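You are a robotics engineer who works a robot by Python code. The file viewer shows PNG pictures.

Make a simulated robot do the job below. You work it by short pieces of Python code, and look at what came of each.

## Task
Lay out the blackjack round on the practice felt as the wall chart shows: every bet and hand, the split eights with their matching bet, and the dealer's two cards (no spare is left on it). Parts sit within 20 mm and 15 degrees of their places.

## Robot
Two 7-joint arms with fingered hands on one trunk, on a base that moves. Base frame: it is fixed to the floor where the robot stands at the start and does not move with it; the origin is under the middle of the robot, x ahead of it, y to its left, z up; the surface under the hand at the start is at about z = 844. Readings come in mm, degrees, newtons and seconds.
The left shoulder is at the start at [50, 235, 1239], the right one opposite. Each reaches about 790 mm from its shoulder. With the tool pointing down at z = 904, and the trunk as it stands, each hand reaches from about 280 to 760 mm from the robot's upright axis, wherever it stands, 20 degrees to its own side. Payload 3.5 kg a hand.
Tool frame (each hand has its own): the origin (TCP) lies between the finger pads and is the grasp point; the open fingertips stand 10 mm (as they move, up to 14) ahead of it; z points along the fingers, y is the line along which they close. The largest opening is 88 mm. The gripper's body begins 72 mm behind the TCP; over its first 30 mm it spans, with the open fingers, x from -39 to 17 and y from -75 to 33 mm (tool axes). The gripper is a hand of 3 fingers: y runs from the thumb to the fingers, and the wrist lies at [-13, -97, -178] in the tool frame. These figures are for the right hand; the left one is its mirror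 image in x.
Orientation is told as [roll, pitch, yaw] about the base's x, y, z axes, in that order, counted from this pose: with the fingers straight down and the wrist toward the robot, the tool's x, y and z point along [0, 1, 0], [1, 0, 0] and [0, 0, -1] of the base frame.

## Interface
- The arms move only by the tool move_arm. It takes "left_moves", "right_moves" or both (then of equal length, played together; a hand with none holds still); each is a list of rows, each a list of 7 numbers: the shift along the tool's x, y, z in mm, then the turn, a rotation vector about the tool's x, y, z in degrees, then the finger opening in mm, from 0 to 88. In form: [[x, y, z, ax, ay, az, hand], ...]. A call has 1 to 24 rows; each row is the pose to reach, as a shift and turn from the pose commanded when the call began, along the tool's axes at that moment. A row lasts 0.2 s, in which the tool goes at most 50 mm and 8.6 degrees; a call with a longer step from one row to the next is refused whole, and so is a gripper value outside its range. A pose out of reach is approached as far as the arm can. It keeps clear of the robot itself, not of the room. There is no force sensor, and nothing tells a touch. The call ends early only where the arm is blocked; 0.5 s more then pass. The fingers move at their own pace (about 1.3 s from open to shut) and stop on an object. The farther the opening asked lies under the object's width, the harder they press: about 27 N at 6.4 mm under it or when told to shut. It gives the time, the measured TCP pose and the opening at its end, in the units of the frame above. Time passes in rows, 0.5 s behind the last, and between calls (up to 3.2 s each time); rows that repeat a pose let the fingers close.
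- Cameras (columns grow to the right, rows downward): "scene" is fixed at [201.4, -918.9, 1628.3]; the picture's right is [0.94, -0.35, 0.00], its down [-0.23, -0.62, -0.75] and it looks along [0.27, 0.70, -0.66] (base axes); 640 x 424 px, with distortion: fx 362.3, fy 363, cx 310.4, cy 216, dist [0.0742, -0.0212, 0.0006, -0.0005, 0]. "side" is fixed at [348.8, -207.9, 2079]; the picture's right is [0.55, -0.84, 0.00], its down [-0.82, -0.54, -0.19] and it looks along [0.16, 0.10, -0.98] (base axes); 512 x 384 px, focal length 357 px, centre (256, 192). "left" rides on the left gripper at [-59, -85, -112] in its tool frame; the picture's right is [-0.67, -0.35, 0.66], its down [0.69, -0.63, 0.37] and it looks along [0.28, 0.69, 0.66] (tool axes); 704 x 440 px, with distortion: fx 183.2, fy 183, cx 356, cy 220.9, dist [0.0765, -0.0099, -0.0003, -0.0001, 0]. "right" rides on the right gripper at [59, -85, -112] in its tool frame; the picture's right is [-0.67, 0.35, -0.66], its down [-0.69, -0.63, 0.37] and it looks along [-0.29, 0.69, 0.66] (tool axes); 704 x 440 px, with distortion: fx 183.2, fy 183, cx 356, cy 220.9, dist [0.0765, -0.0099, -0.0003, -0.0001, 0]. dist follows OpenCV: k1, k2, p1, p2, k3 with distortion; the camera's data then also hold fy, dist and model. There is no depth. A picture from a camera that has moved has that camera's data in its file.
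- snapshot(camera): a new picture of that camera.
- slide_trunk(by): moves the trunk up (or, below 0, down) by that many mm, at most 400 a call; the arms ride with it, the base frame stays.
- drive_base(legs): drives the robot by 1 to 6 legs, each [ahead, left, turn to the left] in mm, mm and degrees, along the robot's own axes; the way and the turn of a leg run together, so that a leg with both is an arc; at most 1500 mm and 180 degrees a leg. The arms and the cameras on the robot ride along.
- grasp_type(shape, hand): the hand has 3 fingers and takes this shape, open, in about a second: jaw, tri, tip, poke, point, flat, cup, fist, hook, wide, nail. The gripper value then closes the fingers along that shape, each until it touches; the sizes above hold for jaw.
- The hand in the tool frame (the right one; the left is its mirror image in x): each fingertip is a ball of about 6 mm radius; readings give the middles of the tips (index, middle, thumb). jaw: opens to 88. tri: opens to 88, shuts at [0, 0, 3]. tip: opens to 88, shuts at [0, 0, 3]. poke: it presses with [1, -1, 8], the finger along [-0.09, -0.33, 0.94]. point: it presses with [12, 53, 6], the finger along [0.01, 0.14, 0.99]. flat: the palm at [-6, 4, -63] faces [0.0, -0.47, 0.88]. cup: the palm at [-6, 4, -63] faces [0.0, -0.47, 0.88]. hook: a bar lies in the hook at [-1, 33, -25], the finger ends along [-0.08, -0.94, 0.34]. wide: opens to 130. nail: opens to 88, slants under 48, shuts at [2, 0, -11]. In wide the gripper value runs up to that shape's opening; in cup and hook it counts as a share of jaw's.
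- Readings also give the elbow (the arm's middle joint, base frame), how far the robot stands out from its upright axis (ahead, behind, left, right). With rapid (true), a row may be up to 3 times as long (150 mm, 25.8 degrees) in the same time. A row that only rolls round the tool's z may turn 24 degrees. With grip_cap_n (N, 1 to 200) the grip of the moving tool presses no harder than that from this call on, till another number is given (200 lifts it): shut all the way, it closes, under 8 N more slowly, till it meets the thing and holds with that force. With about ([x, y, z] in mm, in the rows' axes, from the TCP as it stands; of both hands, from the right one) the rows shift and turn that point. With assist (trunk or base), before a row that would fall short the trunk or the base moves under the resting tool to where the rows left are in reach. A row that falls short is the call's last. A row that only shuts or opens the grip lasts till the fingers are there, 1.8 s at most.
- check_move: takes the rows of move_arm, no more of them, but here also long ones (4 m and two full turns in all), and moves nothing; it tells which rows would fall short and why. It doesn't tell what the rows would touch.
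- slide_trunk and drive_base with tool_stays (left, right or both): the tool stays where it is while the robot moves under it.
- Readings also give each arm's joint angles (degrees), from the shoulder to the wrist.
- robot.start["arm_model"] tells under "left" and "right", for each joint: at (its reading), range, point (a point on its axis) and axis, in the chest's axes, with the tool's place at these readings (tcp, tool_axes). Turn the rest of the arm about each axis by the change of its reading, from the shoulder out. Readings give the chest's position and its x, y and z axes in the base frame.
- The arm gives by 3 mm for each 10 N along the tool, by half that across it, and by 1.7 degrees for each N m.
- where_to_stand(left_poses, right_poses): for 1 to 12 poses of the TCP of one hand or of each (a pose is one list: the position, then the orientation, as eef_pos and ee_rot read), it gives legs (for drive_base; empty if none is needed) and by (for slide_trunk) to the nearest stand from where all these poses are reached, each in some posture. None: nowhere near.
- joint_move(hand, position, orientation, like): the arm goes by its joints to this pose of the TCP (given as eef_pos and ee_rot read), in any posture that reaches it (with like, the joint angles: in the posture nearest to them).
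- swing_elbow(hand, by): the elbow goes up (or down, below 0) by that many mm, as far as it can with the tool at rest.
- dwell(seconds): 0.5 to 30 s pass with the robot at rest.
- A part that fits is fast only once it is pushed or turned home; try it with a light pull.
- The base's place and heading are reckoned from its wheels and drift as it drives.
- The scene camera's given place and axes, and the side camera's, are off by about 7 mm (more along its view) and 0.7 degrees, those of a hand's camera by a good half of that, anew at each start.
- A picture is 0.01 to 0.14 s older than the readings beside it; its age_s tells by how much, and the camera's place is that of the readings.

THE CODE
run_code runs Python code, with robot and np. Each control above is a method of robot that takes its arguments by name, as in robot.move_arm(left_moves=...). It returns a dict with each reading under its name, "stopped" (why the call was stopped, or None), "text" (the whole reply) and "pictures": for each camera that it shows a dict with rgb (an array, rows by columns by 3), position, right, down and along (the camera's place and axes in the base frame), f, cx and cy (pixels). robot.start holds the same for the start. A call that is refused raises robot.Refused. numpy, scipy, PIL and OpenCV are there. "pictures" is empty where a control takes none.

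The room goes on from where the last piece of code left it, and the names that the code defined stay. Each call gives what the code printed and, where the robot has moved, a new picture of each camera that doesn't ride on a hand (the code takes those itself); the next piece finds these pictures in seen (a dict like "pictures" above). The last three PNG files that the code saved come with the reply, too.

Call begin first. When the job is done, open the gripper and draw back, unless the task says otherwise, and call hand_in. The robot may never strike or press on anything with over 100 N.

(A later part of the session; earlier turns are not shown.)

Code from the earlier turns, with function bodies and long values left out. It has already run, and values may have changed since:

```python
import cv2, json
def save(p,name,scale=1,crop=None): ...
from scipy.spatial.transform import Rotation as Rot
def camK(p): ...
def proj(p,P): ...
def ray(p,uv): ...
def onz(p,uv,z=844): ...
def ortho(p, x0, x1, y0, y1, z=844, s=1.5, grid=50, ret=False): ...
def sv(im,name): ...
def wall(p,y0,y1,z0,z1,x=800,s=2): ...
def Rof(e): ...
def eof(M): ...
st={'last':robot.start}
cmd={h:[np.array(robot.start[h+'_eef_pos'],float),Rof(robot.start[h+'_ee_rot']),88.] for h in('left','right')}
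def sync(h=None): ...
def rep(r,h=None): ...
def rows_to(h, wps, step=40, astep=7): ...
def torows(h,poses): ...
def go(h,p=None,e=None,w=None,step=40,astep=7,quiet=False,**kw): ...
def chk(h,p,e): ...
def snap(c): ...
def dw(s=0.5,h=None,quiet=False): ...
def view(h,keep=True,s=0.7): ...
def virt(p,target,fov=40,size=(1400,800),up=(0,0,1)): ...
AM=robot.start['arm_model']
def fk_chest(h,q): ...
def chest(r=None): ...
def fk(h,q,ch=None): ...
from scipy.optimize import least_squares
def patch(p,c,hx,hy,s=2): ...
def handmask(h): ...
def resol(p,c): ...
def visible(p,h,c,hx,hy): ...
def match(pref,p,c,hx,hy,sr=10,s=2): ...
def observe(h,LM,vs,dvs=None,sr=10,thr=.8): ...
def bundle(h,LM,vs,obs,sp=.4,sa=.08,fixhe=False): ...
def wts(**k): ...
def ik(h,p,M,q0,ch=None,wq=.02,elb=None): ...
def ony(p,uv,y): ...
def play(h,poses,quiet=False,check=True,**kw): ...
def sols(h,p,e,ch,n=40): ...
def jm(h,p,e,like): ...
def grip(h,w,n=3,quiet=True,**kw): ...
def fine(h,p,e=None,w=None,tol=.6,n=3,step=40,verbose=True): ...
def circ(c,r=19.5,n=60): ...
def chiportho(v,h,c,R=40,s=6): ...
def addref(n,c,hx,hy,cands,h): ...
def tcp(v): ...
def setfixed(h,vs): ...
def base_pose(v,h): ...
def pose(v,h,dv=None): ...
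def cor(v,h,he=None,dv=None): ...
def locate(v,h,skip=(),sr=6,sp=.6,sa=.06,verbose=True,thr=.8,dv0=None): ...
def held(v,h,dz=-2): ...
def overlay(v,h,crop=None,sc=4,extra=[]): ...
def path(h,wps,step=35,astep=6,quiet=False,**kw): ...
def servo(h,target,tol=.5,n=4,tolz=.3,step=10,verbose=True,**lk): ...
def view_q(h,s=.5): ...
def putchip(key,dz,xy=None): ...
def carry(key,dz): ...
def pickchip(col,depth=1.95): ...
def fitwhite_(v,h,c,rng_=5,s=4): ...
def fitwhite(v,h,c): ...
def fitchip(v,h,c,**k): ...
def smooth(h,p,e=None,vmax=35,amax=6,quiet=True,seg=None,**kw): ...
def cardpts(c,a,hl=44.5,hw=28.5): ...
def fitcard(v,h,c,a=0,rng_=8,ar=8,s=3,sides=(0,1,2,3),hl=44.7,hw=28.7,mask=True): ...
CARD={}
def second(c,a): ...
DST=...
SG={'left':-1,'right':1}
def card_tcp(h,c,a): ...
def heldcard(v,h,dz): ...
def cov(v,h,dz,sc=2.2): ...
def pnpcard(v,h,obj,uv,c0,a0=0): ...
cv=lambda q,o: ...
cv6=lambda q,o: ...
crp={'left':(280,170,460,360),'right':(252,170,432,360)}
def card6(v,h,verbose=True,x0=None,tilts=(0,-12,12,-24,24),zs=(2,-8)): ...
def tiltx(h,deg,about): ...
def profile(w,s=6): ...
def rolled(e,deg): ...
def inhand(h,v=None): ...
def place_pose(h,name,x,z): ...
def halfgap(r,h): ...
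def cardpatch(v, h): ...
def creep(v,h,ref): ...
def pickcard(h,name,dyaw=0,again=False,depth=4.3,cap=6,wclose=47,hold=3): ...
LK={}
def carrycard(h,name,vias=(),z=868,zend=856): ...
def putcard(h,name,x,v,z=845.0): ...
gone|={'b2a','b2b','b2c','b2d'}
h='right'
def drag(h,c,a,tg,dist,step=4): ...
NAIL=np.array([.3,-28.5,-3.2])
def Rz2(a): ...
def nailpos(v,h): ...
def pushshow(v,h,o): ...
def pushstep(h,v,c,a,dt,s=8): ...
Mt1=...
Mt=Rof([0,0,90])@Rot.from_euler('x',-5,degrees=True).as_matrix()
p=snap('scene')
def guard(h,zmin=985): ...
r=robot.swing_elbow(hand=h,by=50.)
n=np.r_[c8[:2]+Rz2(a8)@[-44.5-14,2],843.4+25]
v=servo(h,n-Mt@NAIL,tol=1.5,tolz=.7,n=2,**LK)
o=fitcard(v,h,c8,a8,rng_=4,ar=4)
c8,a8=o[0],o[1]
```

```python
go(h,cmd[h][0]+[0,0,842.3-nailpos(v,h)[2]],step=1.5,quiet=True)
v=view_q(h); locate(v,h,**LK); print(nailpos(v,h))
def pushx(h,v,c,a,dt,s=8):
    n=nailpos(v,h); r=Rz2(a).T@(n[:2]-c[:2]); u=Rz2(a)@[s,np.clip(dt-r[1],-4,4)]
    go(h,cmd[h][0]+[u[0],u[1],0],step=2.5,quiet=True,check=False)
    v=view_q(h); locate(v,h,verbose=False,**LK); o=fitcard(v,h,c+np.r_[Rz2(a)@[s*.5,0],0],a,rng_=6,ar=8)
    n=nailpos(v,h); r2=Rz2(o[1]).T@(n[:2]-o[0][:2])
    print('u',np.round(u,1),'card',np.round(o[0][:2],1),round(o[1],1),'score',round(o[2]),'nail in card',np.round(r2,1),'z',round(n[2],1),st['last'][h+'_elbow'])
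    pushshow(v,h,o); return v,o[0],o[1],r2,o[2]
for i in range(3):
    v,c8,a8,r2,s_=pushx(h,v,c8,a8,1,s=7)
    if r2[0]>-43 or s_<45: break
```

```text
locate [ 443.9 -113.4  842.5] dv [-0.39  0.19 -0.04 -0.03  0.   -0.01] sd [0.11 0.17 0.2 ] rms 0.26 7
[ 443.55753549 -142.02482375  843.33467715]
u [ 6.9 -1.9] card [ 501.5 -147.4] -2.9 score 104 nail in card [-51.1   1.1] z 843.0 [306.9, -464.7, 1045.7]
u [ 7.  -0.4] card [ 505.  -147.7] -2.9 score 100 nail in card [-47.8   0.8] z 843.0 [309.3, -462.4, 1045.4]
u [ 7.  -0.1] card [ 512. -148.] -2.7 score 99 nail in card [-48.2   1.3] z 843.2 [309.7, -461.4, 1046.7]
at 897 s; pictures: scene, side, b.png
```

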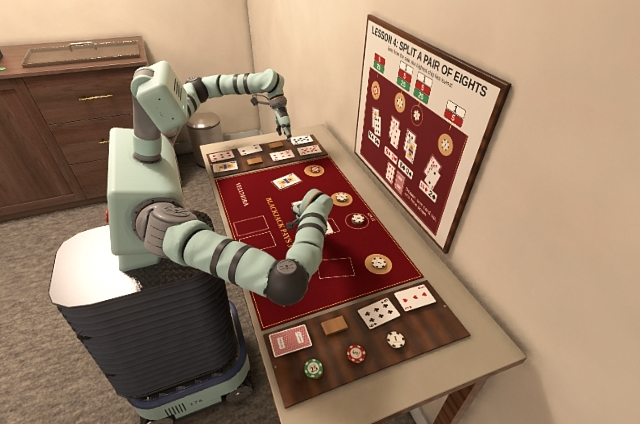

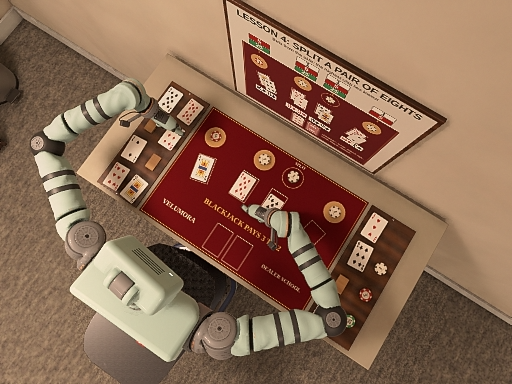

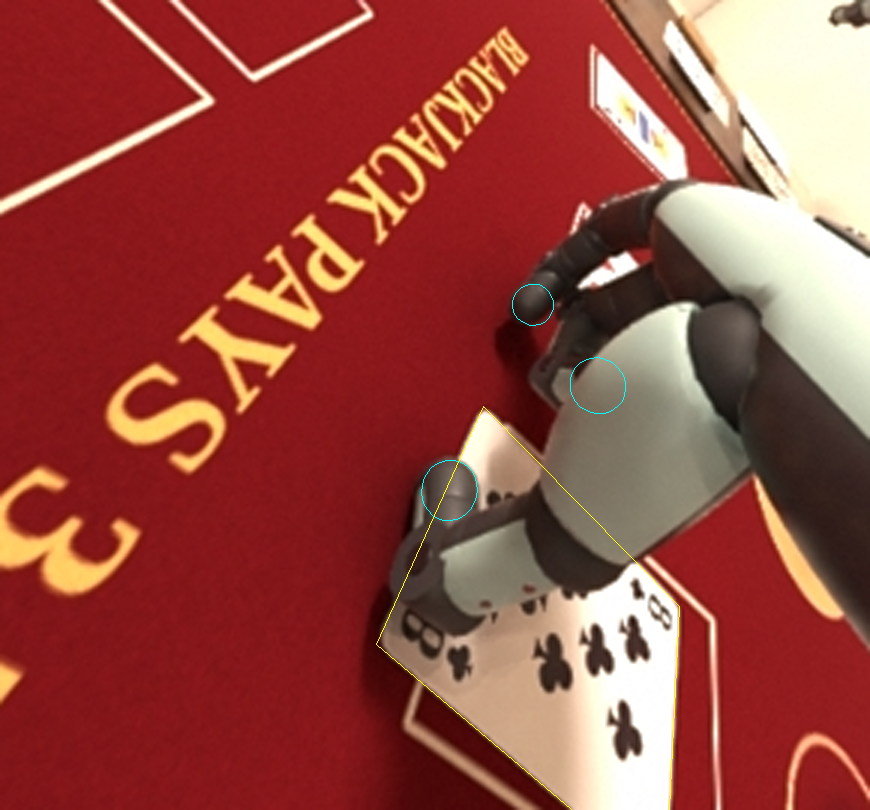

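```python
for i in range(3):
    s=min(7,528-c8[0])
    if s<1: break
    v,c8,a8,r2,s_=pushx(h,v,c8,a8,-3,s=s)
    if r2[0]>-43 or s_<45: break
go(h,cmd[h][0]+[-3,0,0],step=3,quiet=True,check=False)
go(h,cmd[h][0]+[-1,0,8],step=4,quiet=True,check=False)
smooth(h,[520,-190,900],[0,0,90],vmax=20,quiet=False)
v=view_q(h); locate(v,h,**LK); o=fitcard(v,h,c8,a8,rng_=4,ar=4); print(o); pushshow(v,h,o)
```

```text
u [ 6.8 -4.3] card [ 514.2 -148. ] -2.7 score 88 nail in card [-42.8  -2.1] z 843.3 [313.7, -460.4, 1045.1]
right [520.5, -188.8, 899.1] [0.1, -0.2, 90.2] w 45.2 q [87.6, 76.2, -64.6, 100.6, -78.2, 76.7, 106.5] elbow [304.4, -467.9, 1078.4]
locate [ 520.3 -189.3  899.9] dv [-0.17 -0.17 -0.13 -0.03  0.02  0.02] sd [0.14 0.14 0.33] rms 0.19 8
(array([ 513.54196739, -147.99439122,  843.9       ]), np.float64(-3.0167365411891716), np.float64(105.74790954589844))
at 903 s; pictures: scene, side, b.png
```

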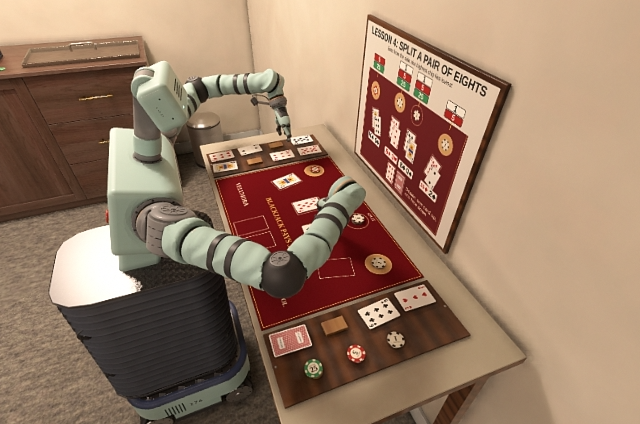

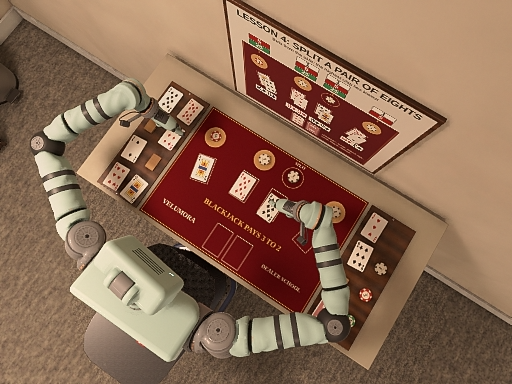

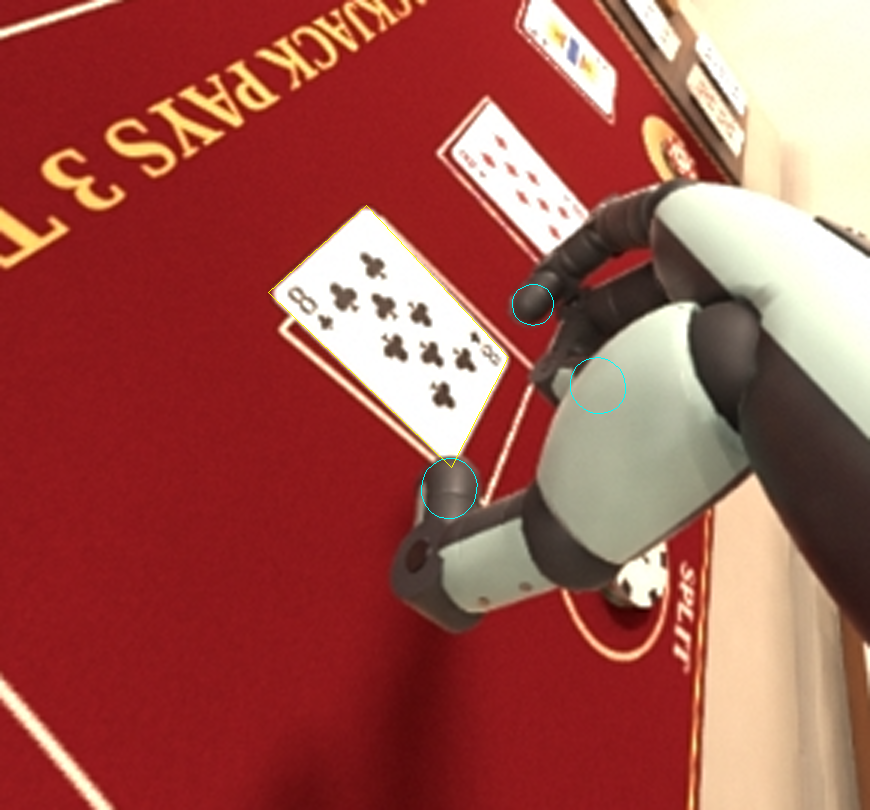

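```python
c8,a8=o[0],o[1]
n=np.r_[c8[:2]+Rz2(a8)@[-44.5-10,-2],843.4+20]
smooth(h,n-Mt@NAIL,Mt,vmax=20,quiet=False)
n[2]=843.4+4
smooth(h,n-Mt@NAIL,Mt,vmax=8)
v=servo(h,n-Mt@NAIL,tol=1.8,tolz=1,n=1,**LK)
go(h,cmd[h][0]+[0,0,841.7-nailpos(v,h)[2]],step=1.5,quiet=True)
v=view_q(h); locate(v,h,**LK); print(nailpos(v,h),cmd[h][0])
for i in range(5):
    s=min(7,528-c8[0])
    if s<1: break
    v,c8,a8,r2,s_=pushx(h,v,c8,a8,-2,s=s)
    if r2[0]>-44 or s_<45: break
go(h,cmd[h][0]+[-3,0,0],step=3,quiet=True,check=False)
go(h,cmd[h][0]+[-1,0,8],step=4,quiet=True,check=False)
smooth(h,[520,-190,900],[0,0,90],vmax=20,quiet=False)
v=view_q(h); locate(v,h,**LK); o=fitcard(v,h,c8,a8,rng_=4,ar=4); print(o); pushshow(v,h,o)
```

```text
right [458.6, -117.7, 862.8] [0.2, -5.0, 89.9] w 45.2 q [83.4, 74.8, -66.3, 117.5, -80.9, 57.7, 126.2] elbow [304.7, -465.9, 1054.3]
  servo [ 459.15 -118.41  846.07] err [ 0.16 -0.04  0.63] cmd [ 459.3 -118.5  846.7]
locate [ 459.6 -118.4  842. ] dv [-0.94 -0.84  0.18 -0.03 -0.02  0.04] sd [0.1  0.2  0.21] rms 0.3 7
[ 459.26486151 -147.0823412   842.76871741] [ 459.31223793 -118.45296481  841.59095643]
u [ 7.  -0.4] card [ 514.4 -148.2] -2.6 score 99 nail in card [-49.4  -1.2] z 843.3 [309.4, -464.4, 1044.4]
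u [ 7.  -1.1] card [ 520.8 -148.2] -2.2 score 98 nail in card [-48.2  -2.1] z 843.0 [313.0, -460.9, 1047.3]
u [ 7.  -0.1] card [ 527.2 -148.3] -1.6 score 89 nail in card [-47.4  -2.5] z 843.1 [314.8, -458.7, 1044.9]
right [520.0, -188.3, 899.0] [0.0, -0.2, 90.2] w 46.0 q [88.8, 76.6, -66.0, 101.0, -77.4, 75.9, 106.8] elbow [305.3, -466.9, 1080.9]
locate [ 519.4 -188.1  899.5] dv [-0.44  0.25  0.3  -0.01  0.05  0.05] sd [0.15 0.15 0.36] rms 0.19 8
(array([ 527.10587794, -148.3199964 ,  843.9       ]), np.float64(-1.5497564616799813), np.float64(96.28458404541016))
at 916 s; pictures: scene, side, b.png
```

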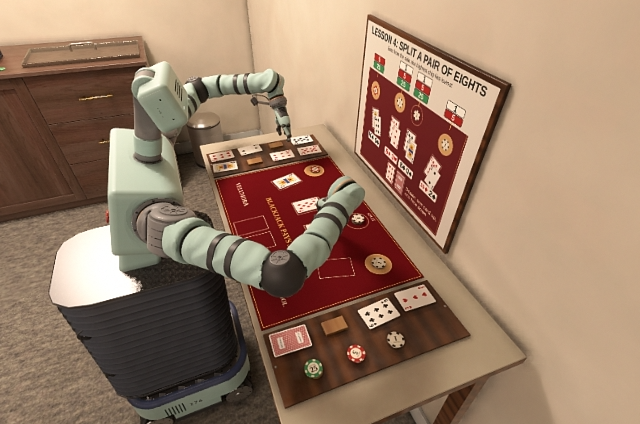

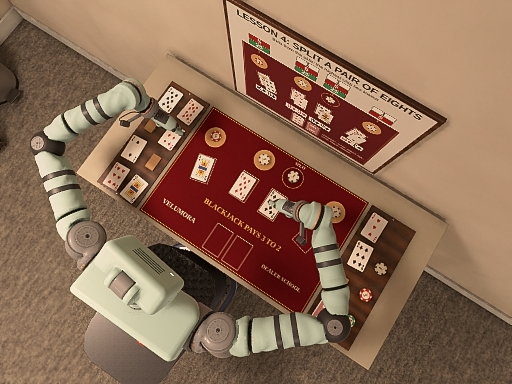

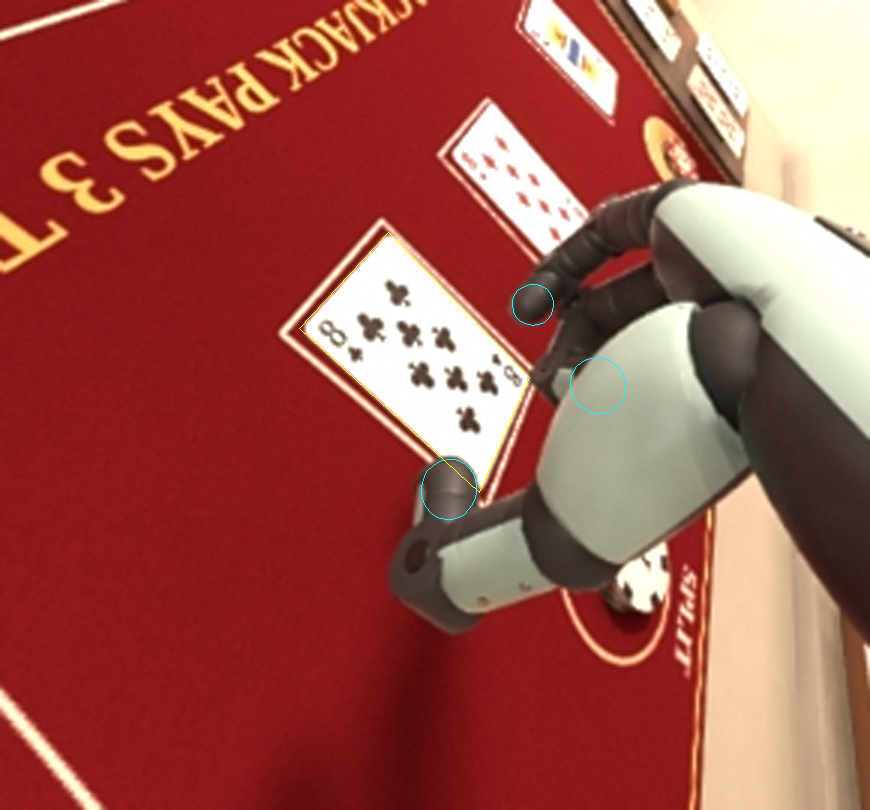

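```python
def ike(h,p,e,ez,q0,ch):
    lim=np.array(AM[h]['range']); M=Rof(e); p=np.array(p,float)
    def f(q):
        pp,MM,pts=fk(h,q,ch)
        return np.r_[pp-p,Rot.from_matrix(M.T@MM).as_rotvec(degrees=True)*4,.2*(pts[3][2]-ez)]
    s=least_squares(f,q0,max_nfev=80); q=s.x
    return q,np.linalg.norm(s.fun[:6]),np.min(np.minimum(q-lim[:,0],lim[:,1]-q)),fk(h,q,ch)[2][3]
ch=chest(); print(ch[0]); qr=np.array(st['last']['right_joint angles']); print(fk('right',qr)[2][3],st['last']['right_elbow'])
for dx in (0,-100):
  chx=(ch[0]+[dx,0,0],ch[1])
  for nm,p,e in [('back',(312.7,-481,851),88),('mid',(322,-310,866),90),('put',(322,-137,845),90),('6c',(540,-489,851),95),('6cput',(480,105,845),104)]:
    for ez in (980,1030,1080):
        q,er,m,el=ike('right',p,[0,0,e],ez,qr,chx); print(dx,nm,ez,np.round(q),round(er,1),round(m),np.round(el))
```

```text
[5.6600e+01 1.0000e+00 1.0465e+03]
[ 308.51067572 -464.41480556 1079.98938145] [305.3, -466.9, 1080.9]
0 back 980 [ 163.  149. -138.  102. -116.  130.   45.] 0.0 -2 [  48. -508.  980.]
0 back 1030 [ 150.  141. -136.  103.  -98.  114.   49.] 0.0 6 [  41. -518. 1030.]
0 back 1080 [ 132.  134. -130.  104.  -83.  101.   50.] 0.0 13 [  45. -522. 1080.]
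0 mid 980 [ -6.  77.  29. 131. -94.  99.  94.] 0.0 13 [  85. -535.  980.]
0 mid 1030 [ 160.  137. -147.  132.  -91.   90.   90.] 0.0 0 [  73. -524. 1030.]
0 mid 1080 [ 143.  129. -136.  133.  -80.   78.   89.] 0.0 11 [  76. -527. 1080.]
0 put 980 [  47.   75.  -30.  146. -108.   75.  144.] 0.0 -2 [ 240. -502.  980.]
0 put 1030 [  58.   83.  -44.  147. -102.   62.  147.] 0.0 -3 [ 244. -507. 1030.]
0 put 1080 [ 78.  89. -67. 147. -97.  50. 150.] 0.0 -3 [ 250. -502. 1080.]
0 6c 980 [  63.   62.   -3.   42. -169.  161.    4.] 0.0 -5 [ 308. -457.  980.]
0 6c 1030 [  71.   74.  -48.   43. -106.  129.   26.] 0.0 35 [ 295. -476. 1030.]
0 6c 1080 [ 93.  78. -99.  43. -67. 114.  25.] 0.0 41 [ 303. -469. 1080.]
0 6cput 980 [  88.   26.  -59.   86. -110.   81.  125.] 0.0 47 [ 411. -250.  980.]
0 6cput 1030 [ 98.  30. -73.  86. -93.  67. 128.] 0.0 44 [ 418. -256. 1030.]
0 6cput 1080 [108.  32. -87.  86. -75.  54. 126.] 0.0 46 [ 419. -250. 1080.]
-100 back 980 [  13.   78.   15.   85. -109.  124.   52.] 0.0 40 [  43. -531.  980.]
-100 back 1030 [  9.  89.   7.  85. -90. 110.  54.] 0.0 54 [  38. -537. 1030.]
-100 back 1080 [  8. 100.  -4.  85. -72.  98.  52.] 0.0 47 [  43. -534. 1080.]
-100 mid 980 [ 26.  78.   0. 113. -97. 101.  91.] 0.0 31 [  80. -524.  980.]
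-100 mid 1030 [ 28.  89.  -9. 113. -84.  88.  92.] 0.0 31 [  76. -531. 1030.]
-100 mid 1080 [ 38.  98. -26. 114. -71.  77.  89.] 0.0 30 [  76. -528. 1080.]
-100 put 980 [  59.   69.  -38.  125. -104.   78.  130.] 0.0 19 [ 185. -475.  980.]
-100 put 1030 [ 71.  76. -54. 125. -94.  66. 132.] 0.0 19 [ 188. -481. 1030.]
-100 put 1080 [ 88.  80. -75. 126. -84.  53. 131.] 0.0 18 [ 192. -477. 1080.]
-100 6c 980 [  87.   57.  -43.   13. -126.  128.   17.] 44.6 11 [ 268. -400. 1041.]
-100 6c 1030 [ 90.  58. -71.  11. -99. 125.  17.] 44.5 9 [ 270. -397. 1043.]
-100 6c 1080 [ 93.  59. -96.  12. -74. 121.  18.] 44.5 10 [ 269. -399. 1045.]
-100 6cput 980 [  91.   12.  -42.   50. -122.   97.   95.] 0.0 35 [ 306. -178.  980.]
-100 6cput 1030 [101.  19. -70.  50. -87.  80.  99.] 0.0 42 [ 317. -193. 1030.]
-100 6cput 1080 [112.  20. -97.  51. -53.  68.  94.] 0.0 43 [ 316. -184. 1080.]
at 916 s; pictures: none, as the robot has not moved
```

```python
ch0=(np.array([56.,0,1046.]),chest()[1])
def pathmargin(h,name,dx,dy,ez=1060,dz=0,verbose=False):
    chx=(ch0[0]+[dx,dy,dz],ch0[1]); c,a=CARD[name]; d,b=DST[name]
    q=np.array([80,78,-60,70,-80,105,50.]); out=[]
    for u in (0,.25,.5,.75,1):
        p=np.r_[np.array(c[:2])*(1-u)+np.array(d)*u,850 if u in (0,1) else 868]; e=[0,0,a*(1-u)+b*u+90*SG[h]]
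        q,er,m,el=ike(h,p,e,ez,q,chx); out.append(min(m,q[3]-12) if er<1 else -50)
        if verbose: print(np.round(p),np.round(q),round(er,1),round(m),np.round(el))
    return min(out)
for h_,nm in [('right','back'),('left','6h'),('left','Q'),('right','6c'),('right','3h'),('left','10d'),('left','2s')]:
    print(nm)
    for dx in (-150,-100,-50,0,35):
        print(' ',dx,[round(pathmargin(h_,nm,dx,dy)) for dy in (-150,-100,-70,0,50)])
```

```text
back
  -150 [24, 29, 29, 30, 31]
  -100 [11, -106, 18, -106, -89]
  -50 [-110, -107, -104, -93, -77]
  0 [-110, -107, -104, -87, -60]
  35 [-111, -108, -105, -83, -44]
6h
  -150 [31, 29, 27, 20, 17]
  -100 [-104, -108, -109, -104, 3]
  -50 [-102, -107, -109, -112, -293]
  0 [-101, -107, -109, -112, -113]
  35 [-101, -108, -110, -112, -113]
Q
  -150 [31, 17, -50, -50, -50]
  -100 [40, 35, 32, 18, -50]
  -50 [-114, -115, -116, -124, 12]
  0 [-112, -113, -114, -119, 4]
  35 [-111, -112, -113, -117, -121]
6c
  -150 [-50, -98, -50, -50, -50]
  -100 [-50, -50, -50, -50, -50]
  -50 [-50, 29, 29, -50, -50]
  0 [24, 36, 42, 31, -50]
  35 [27, 35, 35, 35, 26]
3h
  -150 [-50, -50, -50, -50, -50]
  -100 [-50, -50, -50, -50, -50]
  -50 [-50, -50, -50, -50, -50]
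  0 [24, -50, -50, -50, -50]
  35 [15, 18, 21, -50, -50]
10d
  -150 [-50, -50, -50, -50, -50]
  -100 [-50, -50, -50, -50, -50]
  -50 [-50, -50, -50, -50, -50]
  0 [-50, -50, -50, -50, -50]
  35 [-50, 26, 28, -50, -50]
2s
  -150 [-50, -50, -50, -50, -50]
  -100 [16, -50, -50, -50, -50]
  -50 [38, 25, -50, -50, -50]
  0 [27, 27, 25, -50, -50]
  35 [-118, -122, -302, -116, -119]
at 916 s; pictures: none, as the robot has not moved
```

```python
def ike(h,p,e,ez,q0,ch):
    lim=np.array(AM[h]['range']); M=Rof(e); p=np.array(p,float); lo=lim[:,0].copy(); hi=lim[:,1].copy(); lo[2]=-110; hi[2]=60
    def f(q):
        pp,MM,pts=fk(h,q,ch)
        return np.r_[pp-p,Rot.from_matrix(M.T@MM).as_rotvec(degrees=True)*4,.05*(pts[3][2]-ez)]
    s=least_squares(f,np.clip(q0,lo+1,hi-1),max_nfev=80,bounds=(lo,hi)); q=s.x
    return q,np.linalg.norm(s.fun[:6]),np.min(np.minimum(q-lim[:,0],lim[:,1]-q)),fk(h,q,ch)[2][3]
for h_,nm,dx,dy in [('right','back',-120,-70),('left','6h',-120,-70),('left','Q',-110,-90),('right','6c',20,-85),('right','3h',35,-90),('left','10d',35,-85),('left','2s',-10,-110)]:
    print(nm,dx,dy); pathmargin(h_,nm,dx,dy,verbose=True)
```

```text
back -120 -70
[ 313. -481.  850.] [ 20.  96. -10.  96. -76.  91.  69.] 0.0 48 [  37. -605. 1060.]
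[ 315. -395.  868.] [ 35.  94. -19. 109. -76.  83.  89.] 0.0 35 [  59. -600. 1060.]
[ 317. -309.  868.] [ 59.  90. -42. 118. -79.  73. 108.] 0.0 26 [ 104. -586. 1060.]
[ 320. -223.  868.] [ 79.  80. -60. 122. -86.  65. 126.] 0.0 22 [ 165. -554. 1060.]
[ 322. -137.  850.] [ 91.  66. -73. 120. -93.  57. 143.] 0.0 24 [ 227. -498. 1060.]
6h -120 -70
[312. 366. 850.] [ 19.  96.  -9.  92. -76.  94.  65.] 0.0 51 [  35.  468. 1060.]
[314. 261. 868.] [ 34.  95. -19. 109. -76.  83.  88.] 0.0 35 [  57.  463. 1060.]
[317. 155. 868.] [ 64.  89. -47. 120. -80.  71. 112.] 0.0 24 [ 115.  445. 1060.]
[319.  49. 868.] [ 84.  75. -65. 122. -89.  63. 134.] 0.0 22 [ 192.  397. 1060.]
[322. -56. 850.] [ 96.  56. -77. 116. -97.  55. 152.] 0.0 20 [ 259.  316. 1060.]
Q -110 -90
[310. 287. 850.] [ 24.  96. -13. 103. -76.  91.  70.] 0.0 41 [  52.  447. 1060.]
[357. 174. 868.] [ 67.  87. -50. 108. -77.  80.  94.] 0.0 36 [ 133.  421. 1060.]
[405.  60. 868.] [ 88.  70. -68. 102. -81.  71. 111.] 0.0 42 [ 220.  360. 1060.]
[452. -53. 868.] [ 98.  50. -75.  85. -82.  68. 119.] 0.0 53 [ 285.  265. 1060.]
[ 500. -167.  850.] [106.  25. -84.  54. -72.  66. 112.] 0.0 48 [ 309.  131. 1060.]
6c 20 -85
[ 540. -489.  850.] [ 72.  86. -61.  74. -78. 101.  55.] 0.0 61 [ 275. -587. 1060.]
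[ 525. -341.  868.] [ 77.  81. -59.  97. -78.  85.  86.] 0.0 47 [ 298. -574. 1060.]
[ 510. -192.  868.] [ 90.  66. -69. 105. -81.  71. 112.] 0.0 39 [ 366. -515. 1060.]
[495. -44. 868.] [100.  44. -75.  98. -87.  64. 129.] 0.0 43 [ 427. -405. 1060.]
[480. 105. 850.] [108.  17. -81.  74. -83.  59. 132.] 0.0 40 [ 434. -260. 1060.]
3h 35 -90
[ 648. -481.  850.] [ 91.  67. -83.  43. -72. 104.  49.] 0.0 41 [ 378. -524. 1060.]
[ 611. -373.  868.] [ 84.  74. -67.  78. -77.  87.  82.] 0.0 66 [ 347. -554. 1060.]
[ 574. -264.  868.] [ 87.  71. -67.  96. -80.  73. 107.] 0.0 48 [ 361. -541. 1060.]
[ 537. -155.  868.] [ 93.  61. -71. 105. -87.  64. 131.] 0.0 39 [ 399. -497. 1060.]
[500. -47. 850.] [ 99.  45. -78. 105. -97.  55. 153.] 0.0 19 [ 439. -419. 1060.]
10d 35 -85
[650. 286. 850.] [ 93.  65. -84.  43. -74. 106.  46.] 0.0 41 [ 387.  341. 1060.]
[613. 137. 868.] [ 90.  67. -71.  78. -77.  87.  82.] 0.0 66 [ 377.  353. 1060.]
[576. -13. 868.] [ 96.  55. -74.  90. -80.  73. 107.] 0.0 54 [ 416.  298. 1060.]
[ 540. -162.  868.] [103.  35. -76.  85. -84.  66. 124.] 0.0 48 [ 452.  191. 1060.]
[ 503. -312.  850.] [111.   8. -82.  61. -78.  61. 126.] 0.0 31 [ 437.   46. 1060.]
2s -10 -110
[427. 375. 850.] [ 23.  96. -14.  81. -77. 101.  56.] 0.0 51 [ 150.  427. 1060.]
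[438. 200. 868.] [ 48.  93. -32. 108. -77.  82.  90.] 0.0 36 [ 190.  417. 1060.]
[449.  26. 868.] [ 85.  74. -65. 115. -83.  67. 120.] 0.0 29 [ 303.  355. 1060.]
[ 460. -148.  868.] [100.  44. -75. 100. -89.  62. 135.] 0.0 37 [ 395.  216. 1060.]
[ 471. -323.  850.] [110.  10. -82.  61. -77.  61. 123.] 0.0 33 [ 395.   31. 1060.]
at 916 s; pictures: none, as the robot has not moved
```

```python
def pathm2(h,name,dx,dy,q,ez=1060):
    chx=(ch0[0]+[dx,dy,0],ch0[1]); c,a=CARD[name]; d,b=DST[name]
    for u in (0,.5,1):
        p=np.r_[np.array(c[:2])*(1-u)+np.array(d)*u,850 if u in (0,1) else 868]; e=[0,0,a*(1-u)+b*u+90*SG[h]]
        q,er,m,el=ike(h,p,e,ez,q,chx); print(name,np.round(p),np.round(q),round(er,1),round(m),np.round(el))
ql=np.array(st['last']['left_joint angles'])
for nm,dx,dy in [('6h',-115,-80),('Q',-115,-80),('10d',35,-85),('2s',-10,-110)]: pathm2('left',nm,dx,dy,ql)
smooth('right',[520,-260,945],[0,0,90],vmax=25,quiet=False)
r=robot.drive_base(legs=[[-115,-80,0]]); st['last']=r; print(r['text']); sync()
```

```text
6h [312. 366. 850.] [ 15.  96.  -6.  91. 162. -96. -59.] 0.0 2 [  35.  459. 1060.]
6h [317. 155. 868.] [ 60.  90. -43. 120. 140. -72. -31.] 0.0 24 [ 110.  439. 1060.]
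6h [322. -56. 850.] [ 95.  58. -76. 118. 112. -55.   2.] 0.0 26 [ 259.  315. 1060.]
Q [310. 287. 850.] [ 29.  96. -18. 104. 157. -90. -55.] 0.0 7 [  54.  455. 1060.]
Q [405.  60. 868.] [ 89.  69. -69. 100. 138. -71. -29.] 0.0 26 [ 222.  363. 1060.]
Q [ 500. -167.  850.] [107.  22. -85.  49. 146. -66. -34.] 0.0 18 [ 303.  124. 1060.]
10d [650. 286. 850.] [  86.   64.  -67.   43.  164. -112.  -60.] 0.1 0 [ 385.  343. 1040.]
10d [576. -13. 868.] [ 96.  55. -74.  90. 141. -73. -32.] 0.0 23 [ 416.  298. 1060.]
10d [ 503. -312.  850.] [111.   8. -82.  61. 134. -60. -22.] 0.0 30 [ 437.   46. 1060.]
2s [427. 375. 850.] [  22.   95.  -12.   81.  164. -102.  -61.] 0.0 0 [ 149.  427. 1055.]
2s [449.  26. 868.] [ 85.  74. -65. 115. 134. -67. -23.] 0.0 29 [ 303.  355. 1060.]
2s [ 471. -323.  850.] [110.  10. -82.  61. 136. -61. -24.] 0.0 28 [ 395.   31. 1060.]
right [520.5, -260.0, 945.5] [-0.1, -0.2, 90.2] w 46.0 q [90.6, 84.8, -64.3, 95.3, -74.2, 88.4, 93.1] elbow [273.3, -488.2, 1097.9]
time_s: 919.5
left_eef_pos: [425.9, 180.5, 937.6]
left_ee_rot: [0.2, -0.2, -80.3]
left_width: 47.6
left_shape: nail
left_fingertips: [[-0.2, 28.8, -10.9], [7.1, -2.5, -40.0], [0.1, -30.5, -11.4]]
left_joint angles: [80.8, 81.9, -51.5, 94.7, 148.0, -86.4, -24.5]
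left_elbow: [160.6, 408.4, 1075.8]
right_eef_pos: [405.2, -339.4, 945.6]
right_ee_rot: [0.0, -0.1, 90.1]
right_width: 46.0
right_shape: nail
right_fingertips: [[0.2, 29.3, -11.5], [-7.1, -3.1, -38.8], [-0.3, -29.2, -10.2]]
right_joint angles: [90.6, 84.7, -64.3, 95.3, -74.3, 88.4, 93.2]
right_elbow: [157.4, -566.4, 1102.8]
trunk travel left (down, up): [-132.0, 322.0]
robot x, y, heading: [-115.4, -78.0, -0.2]
stands out: [591.0, 252.0, 552.0, 555.0]
chest position: [-58.4, -78.7, 1046.0]
chest axes: [[0.9617, -0.0028, -0.2742], [0.0029, 1.0, -0.0001], [0.2742, -0.0007, 0.9617]]
at 920 s; pictures: scene, side
```

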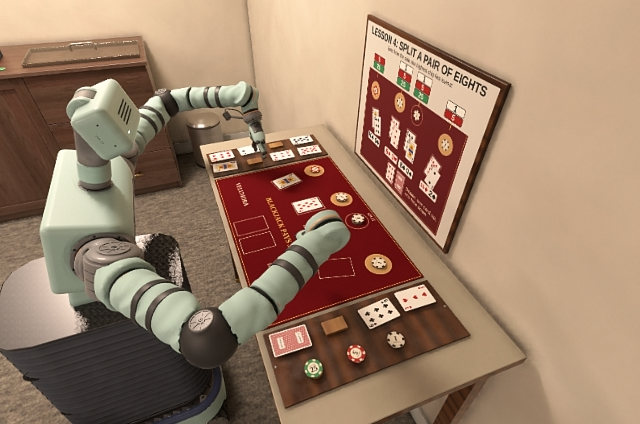

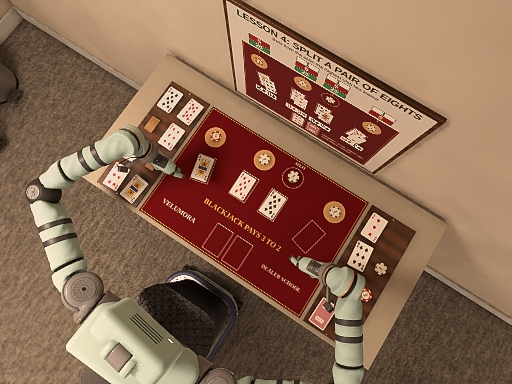

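```python
vs={}
for k in ('left','right'):
    v=view_q(k); locate(v,k,sr=12,sp=6,sa=1); vs[k]=v; print(k,v['pos'])
```

```text
locate [424.  181.4 939.2] dv [-1.55  1.24 -0.37 -0.06  0.13  0.05] sd [0.31 0.24 0.89] rms 0.03 7
left [425.3 179.8 939.4]
locate [ 404.  -338.3  945.9] dv [-0.71  2.03 -0.24 -0.02  0.04  0.08] sd [0.53 0.22 0.46] rms 0.08 5
right [ 404.8 -340.5  946.8]
at 921 s; pictures: scene, side
```

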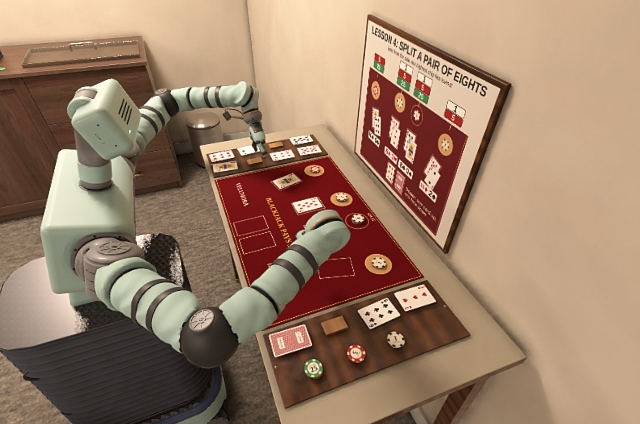

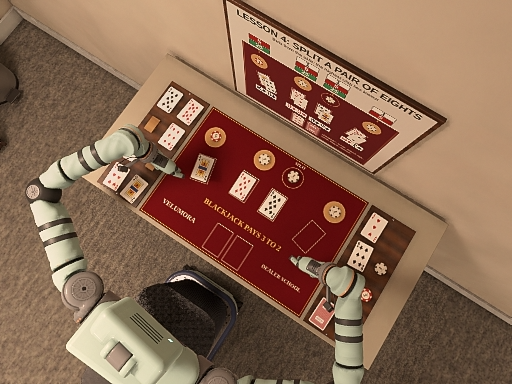

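```python
LK=dict(dv0=[-1.0,1.7,0,0,0,.07],sp=.9,sa=.08)
gone|={'back1','back2'}
h='right'
grip(h,56.5,n=3,grip_cap_n=20)
smooth(h,[313,-483,890],[0,0,87.7],vmax=30,quiet=False)
v=view_q(h); locate(v,h,**LK); o=fitcard(v,h,CARD['back'][0],CARD['back'][1]); print(o,CARD['back'],v['tips'].tolist()); pushshow(v,h,o)
```

```text
grip 56.5 -> 56.0 [[0.2, 33.6, -6.3], [-7.1, -3.1, -38.8], [0.2, -34.8, -6.6]] [ 404.9 -340.5  946.7]
right [310.9, -483.3, 891.4] [-0.2, -0.1, 87.8] w 56.0 q [72.0, 110.0, -67.5, 101.6, -59.9, 84.4, 66.4] elbow [35.4, -601.2, 1131.3]
locate [ 310.7 -482.3  890.7] dv [ 0.05  1.26  0.03  0.04 -0.04  0.13] sd [0.16 0.13 0.26] rms 0.13 6
(array([ 312.4727063, -480.9138172,  855.       ]), np.float64(-2.0786407077925277), np.float64(99.40606689453125)) (array([ 312.7075035 , -481.14354579,  855.        ]), np.float64(-2.321917778251734)) [[0.2, 33.6, -6.3], [-7.1, -3.1, -38.8], [0.2, -34.8, -6.6]]
at 924 s; pictures: scene, side, b.png
```

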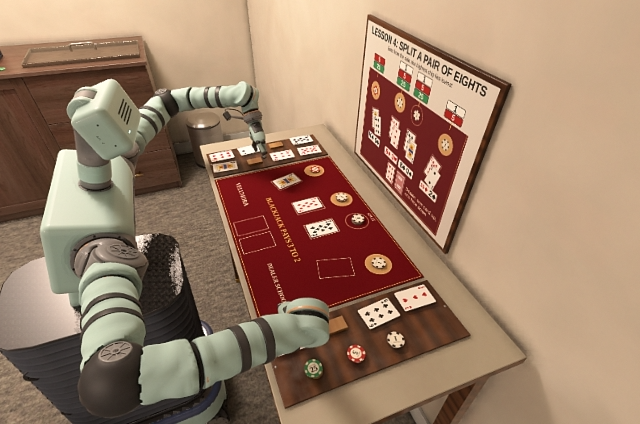

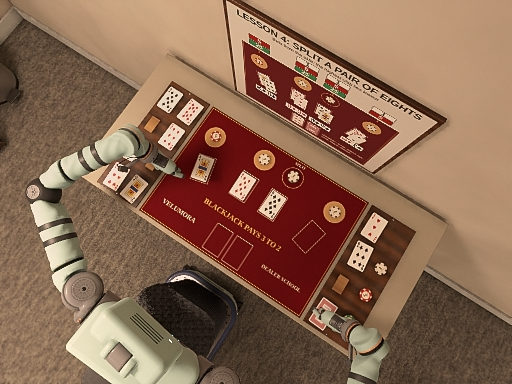

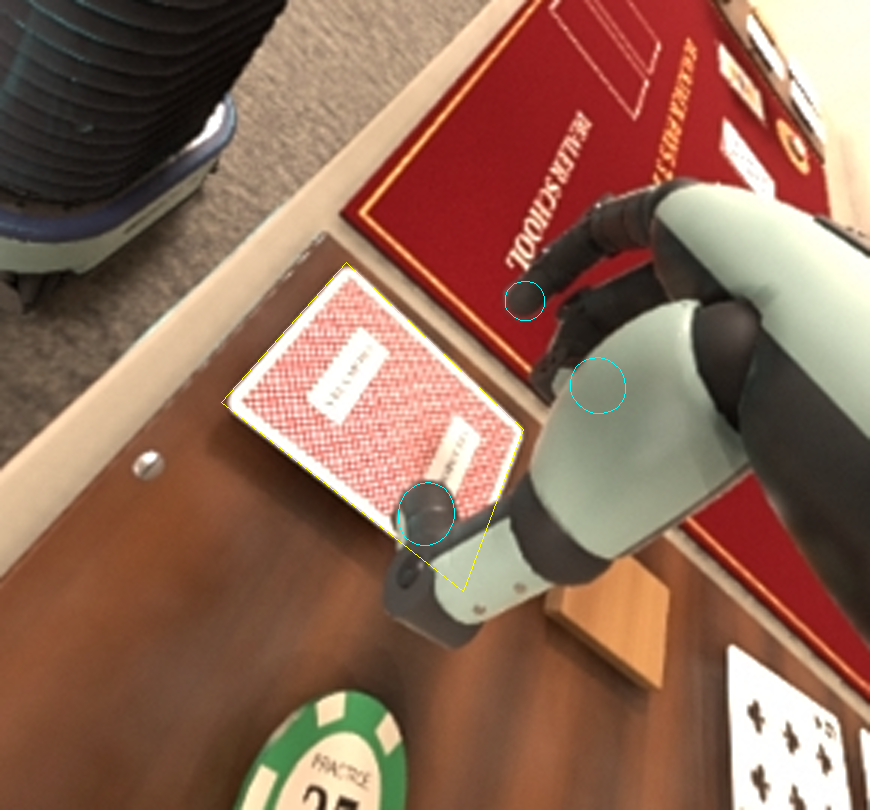

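```python
gone-={'back1','back2'}
r=robot.swing_elbow(hand=h,by=-50.); st['last']=r; print(r['right_elbow'],r['right_joint angles'])
print(chk(h,[322,-137,846],[0,0,90])[:200])
x=pickcard(h,'back'); print(st['last']['right_elbow'],st['last']['right_joint angles'])
```

```text
[27.9, -605.6, 1095.0] [152.9, 115.4, -139.0, 102.1, -71.2, 92.9, 69.2]
every row is in reach
right fingertips at the last pose, as now bent (base frame): [[321.0, -103.0, 852.0], [328.0, -140.0, 885.0], [321.0, -172.0, 853.0]]
right [311.4, -480.2, 889.4] [0.0, -0.1, 87.7] w 56.0 q [152.7, 115.4, -138.8, 102.5, -71.0, 92.5, 69.6] elbow [27.9, -605.6, 1095.0]
locate [ 311.  -480.   870.8] dv [ 0.2   1.77 -0.8   0.   -0.09  0.17] sd [0.09 0.12 0.3 ] rms 0.12 6
card (array([ 312.50299008, -481.13420692,  855.        ]), np.float64(-1.7362502469488659), np.float64(85.46905517578125)) 56.0 [[0.2, 33.6, -6.3], [-7.1, -3.1, -38.8], [0.2, -34.8, -6.6]]
  servo [ 312.54 -480.79  850.97] err [-0.22  0.16 -0.27] cmd [ 313.6 -481.4  851.1]
t 932.3 card6 [-0.1  0.4 -3.7  0.8 -1.1  1.3] score 60 finger edge [28.9 -3.3] thumb edge [-28.1  -4.1] w 56.0
grip 47 -> 50.9 [[-0.4, 29.1, -7.7], [-7.4, -2.8, -47.0], [0.3, -30.3, -9.1]] [ 312.8 -481.7  852. ]
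t 934.0 card6 [-0.  -1.8 -5.7  2.4 -1.2  1.9] score 57 finger edge [26.7 -4.5] thumb edge [-30.3  -6.9] w 50.8
halfgap 29.700000000000003 [ 312.41360562 -480.70743087  851.69478663]
t 935.7 card6 [ -0.7   7.7   7.5 -10.6   2.9  -1.7] score 56 finger edge [35.7  2.3] thumb edge [-20.3  12.8] w 49.8
lifted [ 313.30580788 -480.49825879  857.05265063]
  t 935.7 creep mm (centre, end, thumb side, finger side) [[-0.11, 0.85], [0.14, 1.2], [0.07, 0.29], [-0.16, 1.57]] cc 0.912 w 49.8 [[-0.5, 29.6, -9.0], [-0.2, -30.3, -10.4]]
[41.8, -601.1, 1097.7] [148.0, 112.7, -141.9, 102.4, -65.7, 84.8, 66.9]
at 936 s; pictures: scene, side, a.png
```

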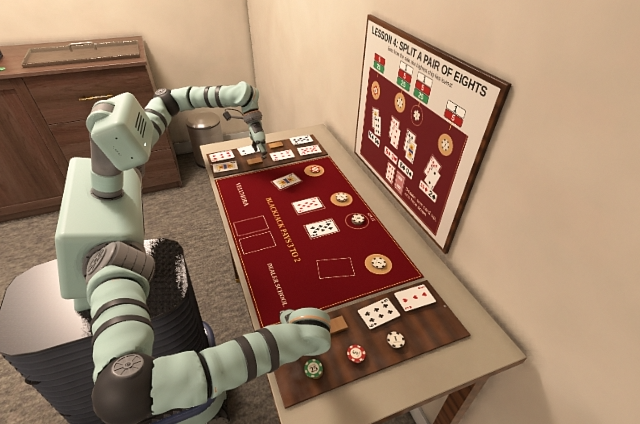

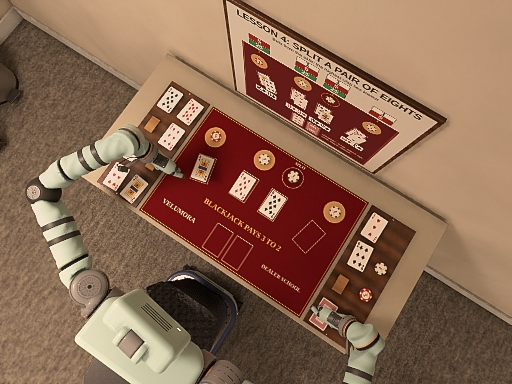

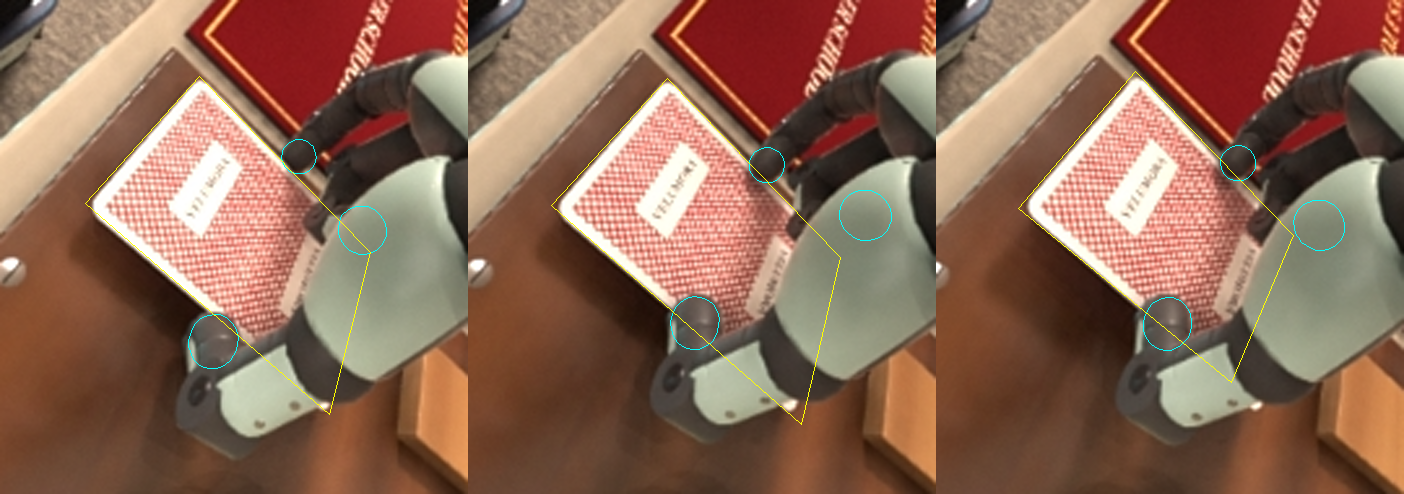

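```python
st['holding']=True
ref=cardpatch(view_q(h),h); P0=cmd[h][0].copy()
def test(n,amp=4,**kw):
    for i in range(n):
        d=np.array([0,amp,0])*(1 if i%2 else -1)
        play(h,[(P0+d,cmd[h][1],cmd[h][2]),(P0,cmd[h][1],cmd[h][2])],quiet=True,check=True,**kw)
        r=st['last']; print(r['time_s'],r[h+'_width'],r[h+'_fingertips'])
        if r[h+'_width']<cmd[h][2]+1.2: break
    v=view_q(h); creep(v,h,ref); sv(overlay(v,h,crop=crp[h],sc=4),'b.png')
test(10)
```

```text
936.9 49.8 [[-0.5, 29.6, -9.0], [-7.2, -3.3, -45.3], [-0.2, -30.3, -10.4]]
937.8 49.8 [[-0.5, 29.6, -9.0], [-7.2, -3.3, -45.3], [-0.2, -30.3, -10.4]]
938.4 49.8 [[-0.5, 29.6, -9.0], [-7.2, -3.3, -45.3], [-0.2, -30.3, -10.4]]
939.1 49.8 [[-0.5, 29.6, -9.0], [-7.2, -3.3, -45.3], [-0.2, -30.3, -10.4]]
939.8 49.8 [[-0.5, 29.6, -9.0], [-7.2, -3.3, -45.3], [-0.2, -30.3, -10.4]]
940.5 49.8 [[-0.5, 29.6, -9.0], [-7.2, -3.3, -45.3], [-0.2, -30.3, -10.4]]
941.2 49.8 [[-0.5, 29.6, -9.0], [-7.2, -3.3, -45.3], [-0.2, -30.3, -10.4]]
942.1 49.8 [[-0.5, 29.6, -9.0], [-7.2, -3.3, -45.3], [-0.2, -30.3, -10.4]]
942.8 49.8 [[-0.5, 29.6, -9.0], [-7.2, -3.3, -45.3], [-0.2, -30.3, -10.4]]
943.7 49.8 [[-0.5, 29.6, -9.0], [-7.2, -3.3, -45.3], [-0.2, -30.3, -10.4]]
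  t 944.2 creep mm (centre, end, thumb side, finger side) [[-0.0, -0.01], [-0.02, 0.09], [-0.04, 0.0], [0.02, 0.02]] cc 0.994 w 49.8 [[-0.5, 29.6, -9.0], [-0.2, -30.3, -10.4]]
at 944 s; pictures: scene, side, b.png
```

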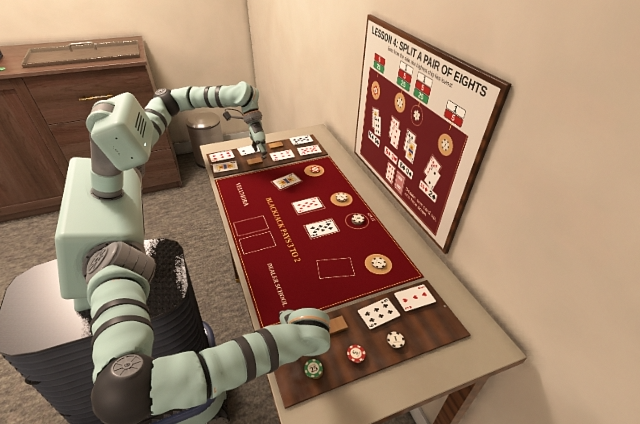

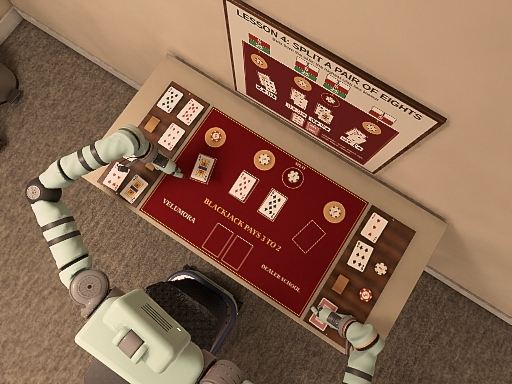

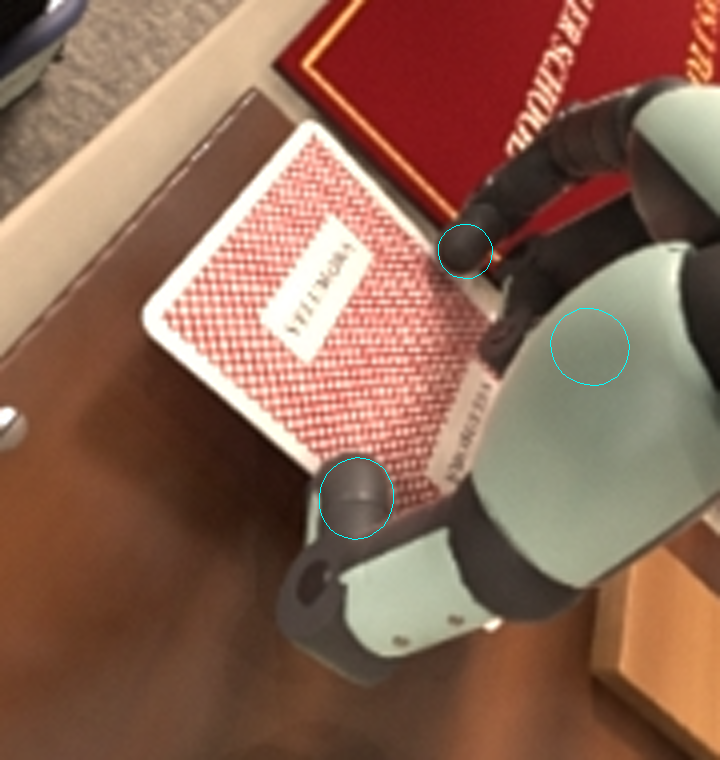

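```python
grip(h,43,n=2,grip_cap_n=3)
v=view_q(h); creep(v,h,ref)
test(6,amp=8)
```

```text
grip 43 -> 49.8 [[-0.5, 29.6, -9.0], [-7.2, -3.3, -45.3], [-0.2, -30.3, -10.4]] [ 312.9 -481.9  856.8]
  t 945.2 creep mm (centre, end, thumb side, finger side) [[0.01, -0.02], [-0.03, 0.09], [-0.03, 0.0], [0.03, 0.02]] cc 0.992 w 49.8 [[-0.5, 29.6, -9.0], [-0.2, -30.3, -10.4]]
946.2 49.8 [[-0.5, 29.6, -9.0], [-7.2, -3.3, -45.3], [-0.2, -30.3, -10.4]]
947.0 49.8 [[-0.5, 29.6, -9.0], [-7.2, -3.3, -45.3], [-0.2, -30.3, -10.4]]
947.8 49.8 [[-0.5, 29.6, -9.0], [-7.2, -3.3, -45.3], [-0.2, -30.3, -10.4]]
948.6 49.8 [[-0.5, 29.6, -9.0], [-7.2, -3.3, -45.3], [-0.2, -30.3, -10.4]]
949.4 49.8 [[-0.5, 29.6, -9.0], [-7.2, -3.3, -45.3], [-0.2, -30.3, -10.4]]
950.2 49.8 [[-0.5, 29.6, -9.0], [-7.2, -3.3, -45.3], [-0.2, -30.3, -10.4]]
  t 950.7 creep mm (centre, end, thumb side, finger side) [[0.01, -0.04], [-0.07, 0.18], [-0.05, -0.01], [0.03, 0.03]] cc 0.98 w 49.8 [[-0.5, 29.6, -9.0], [-0.2, -30.3, -10.4]]
at 951 s; pictures: scene, side, b.png
```

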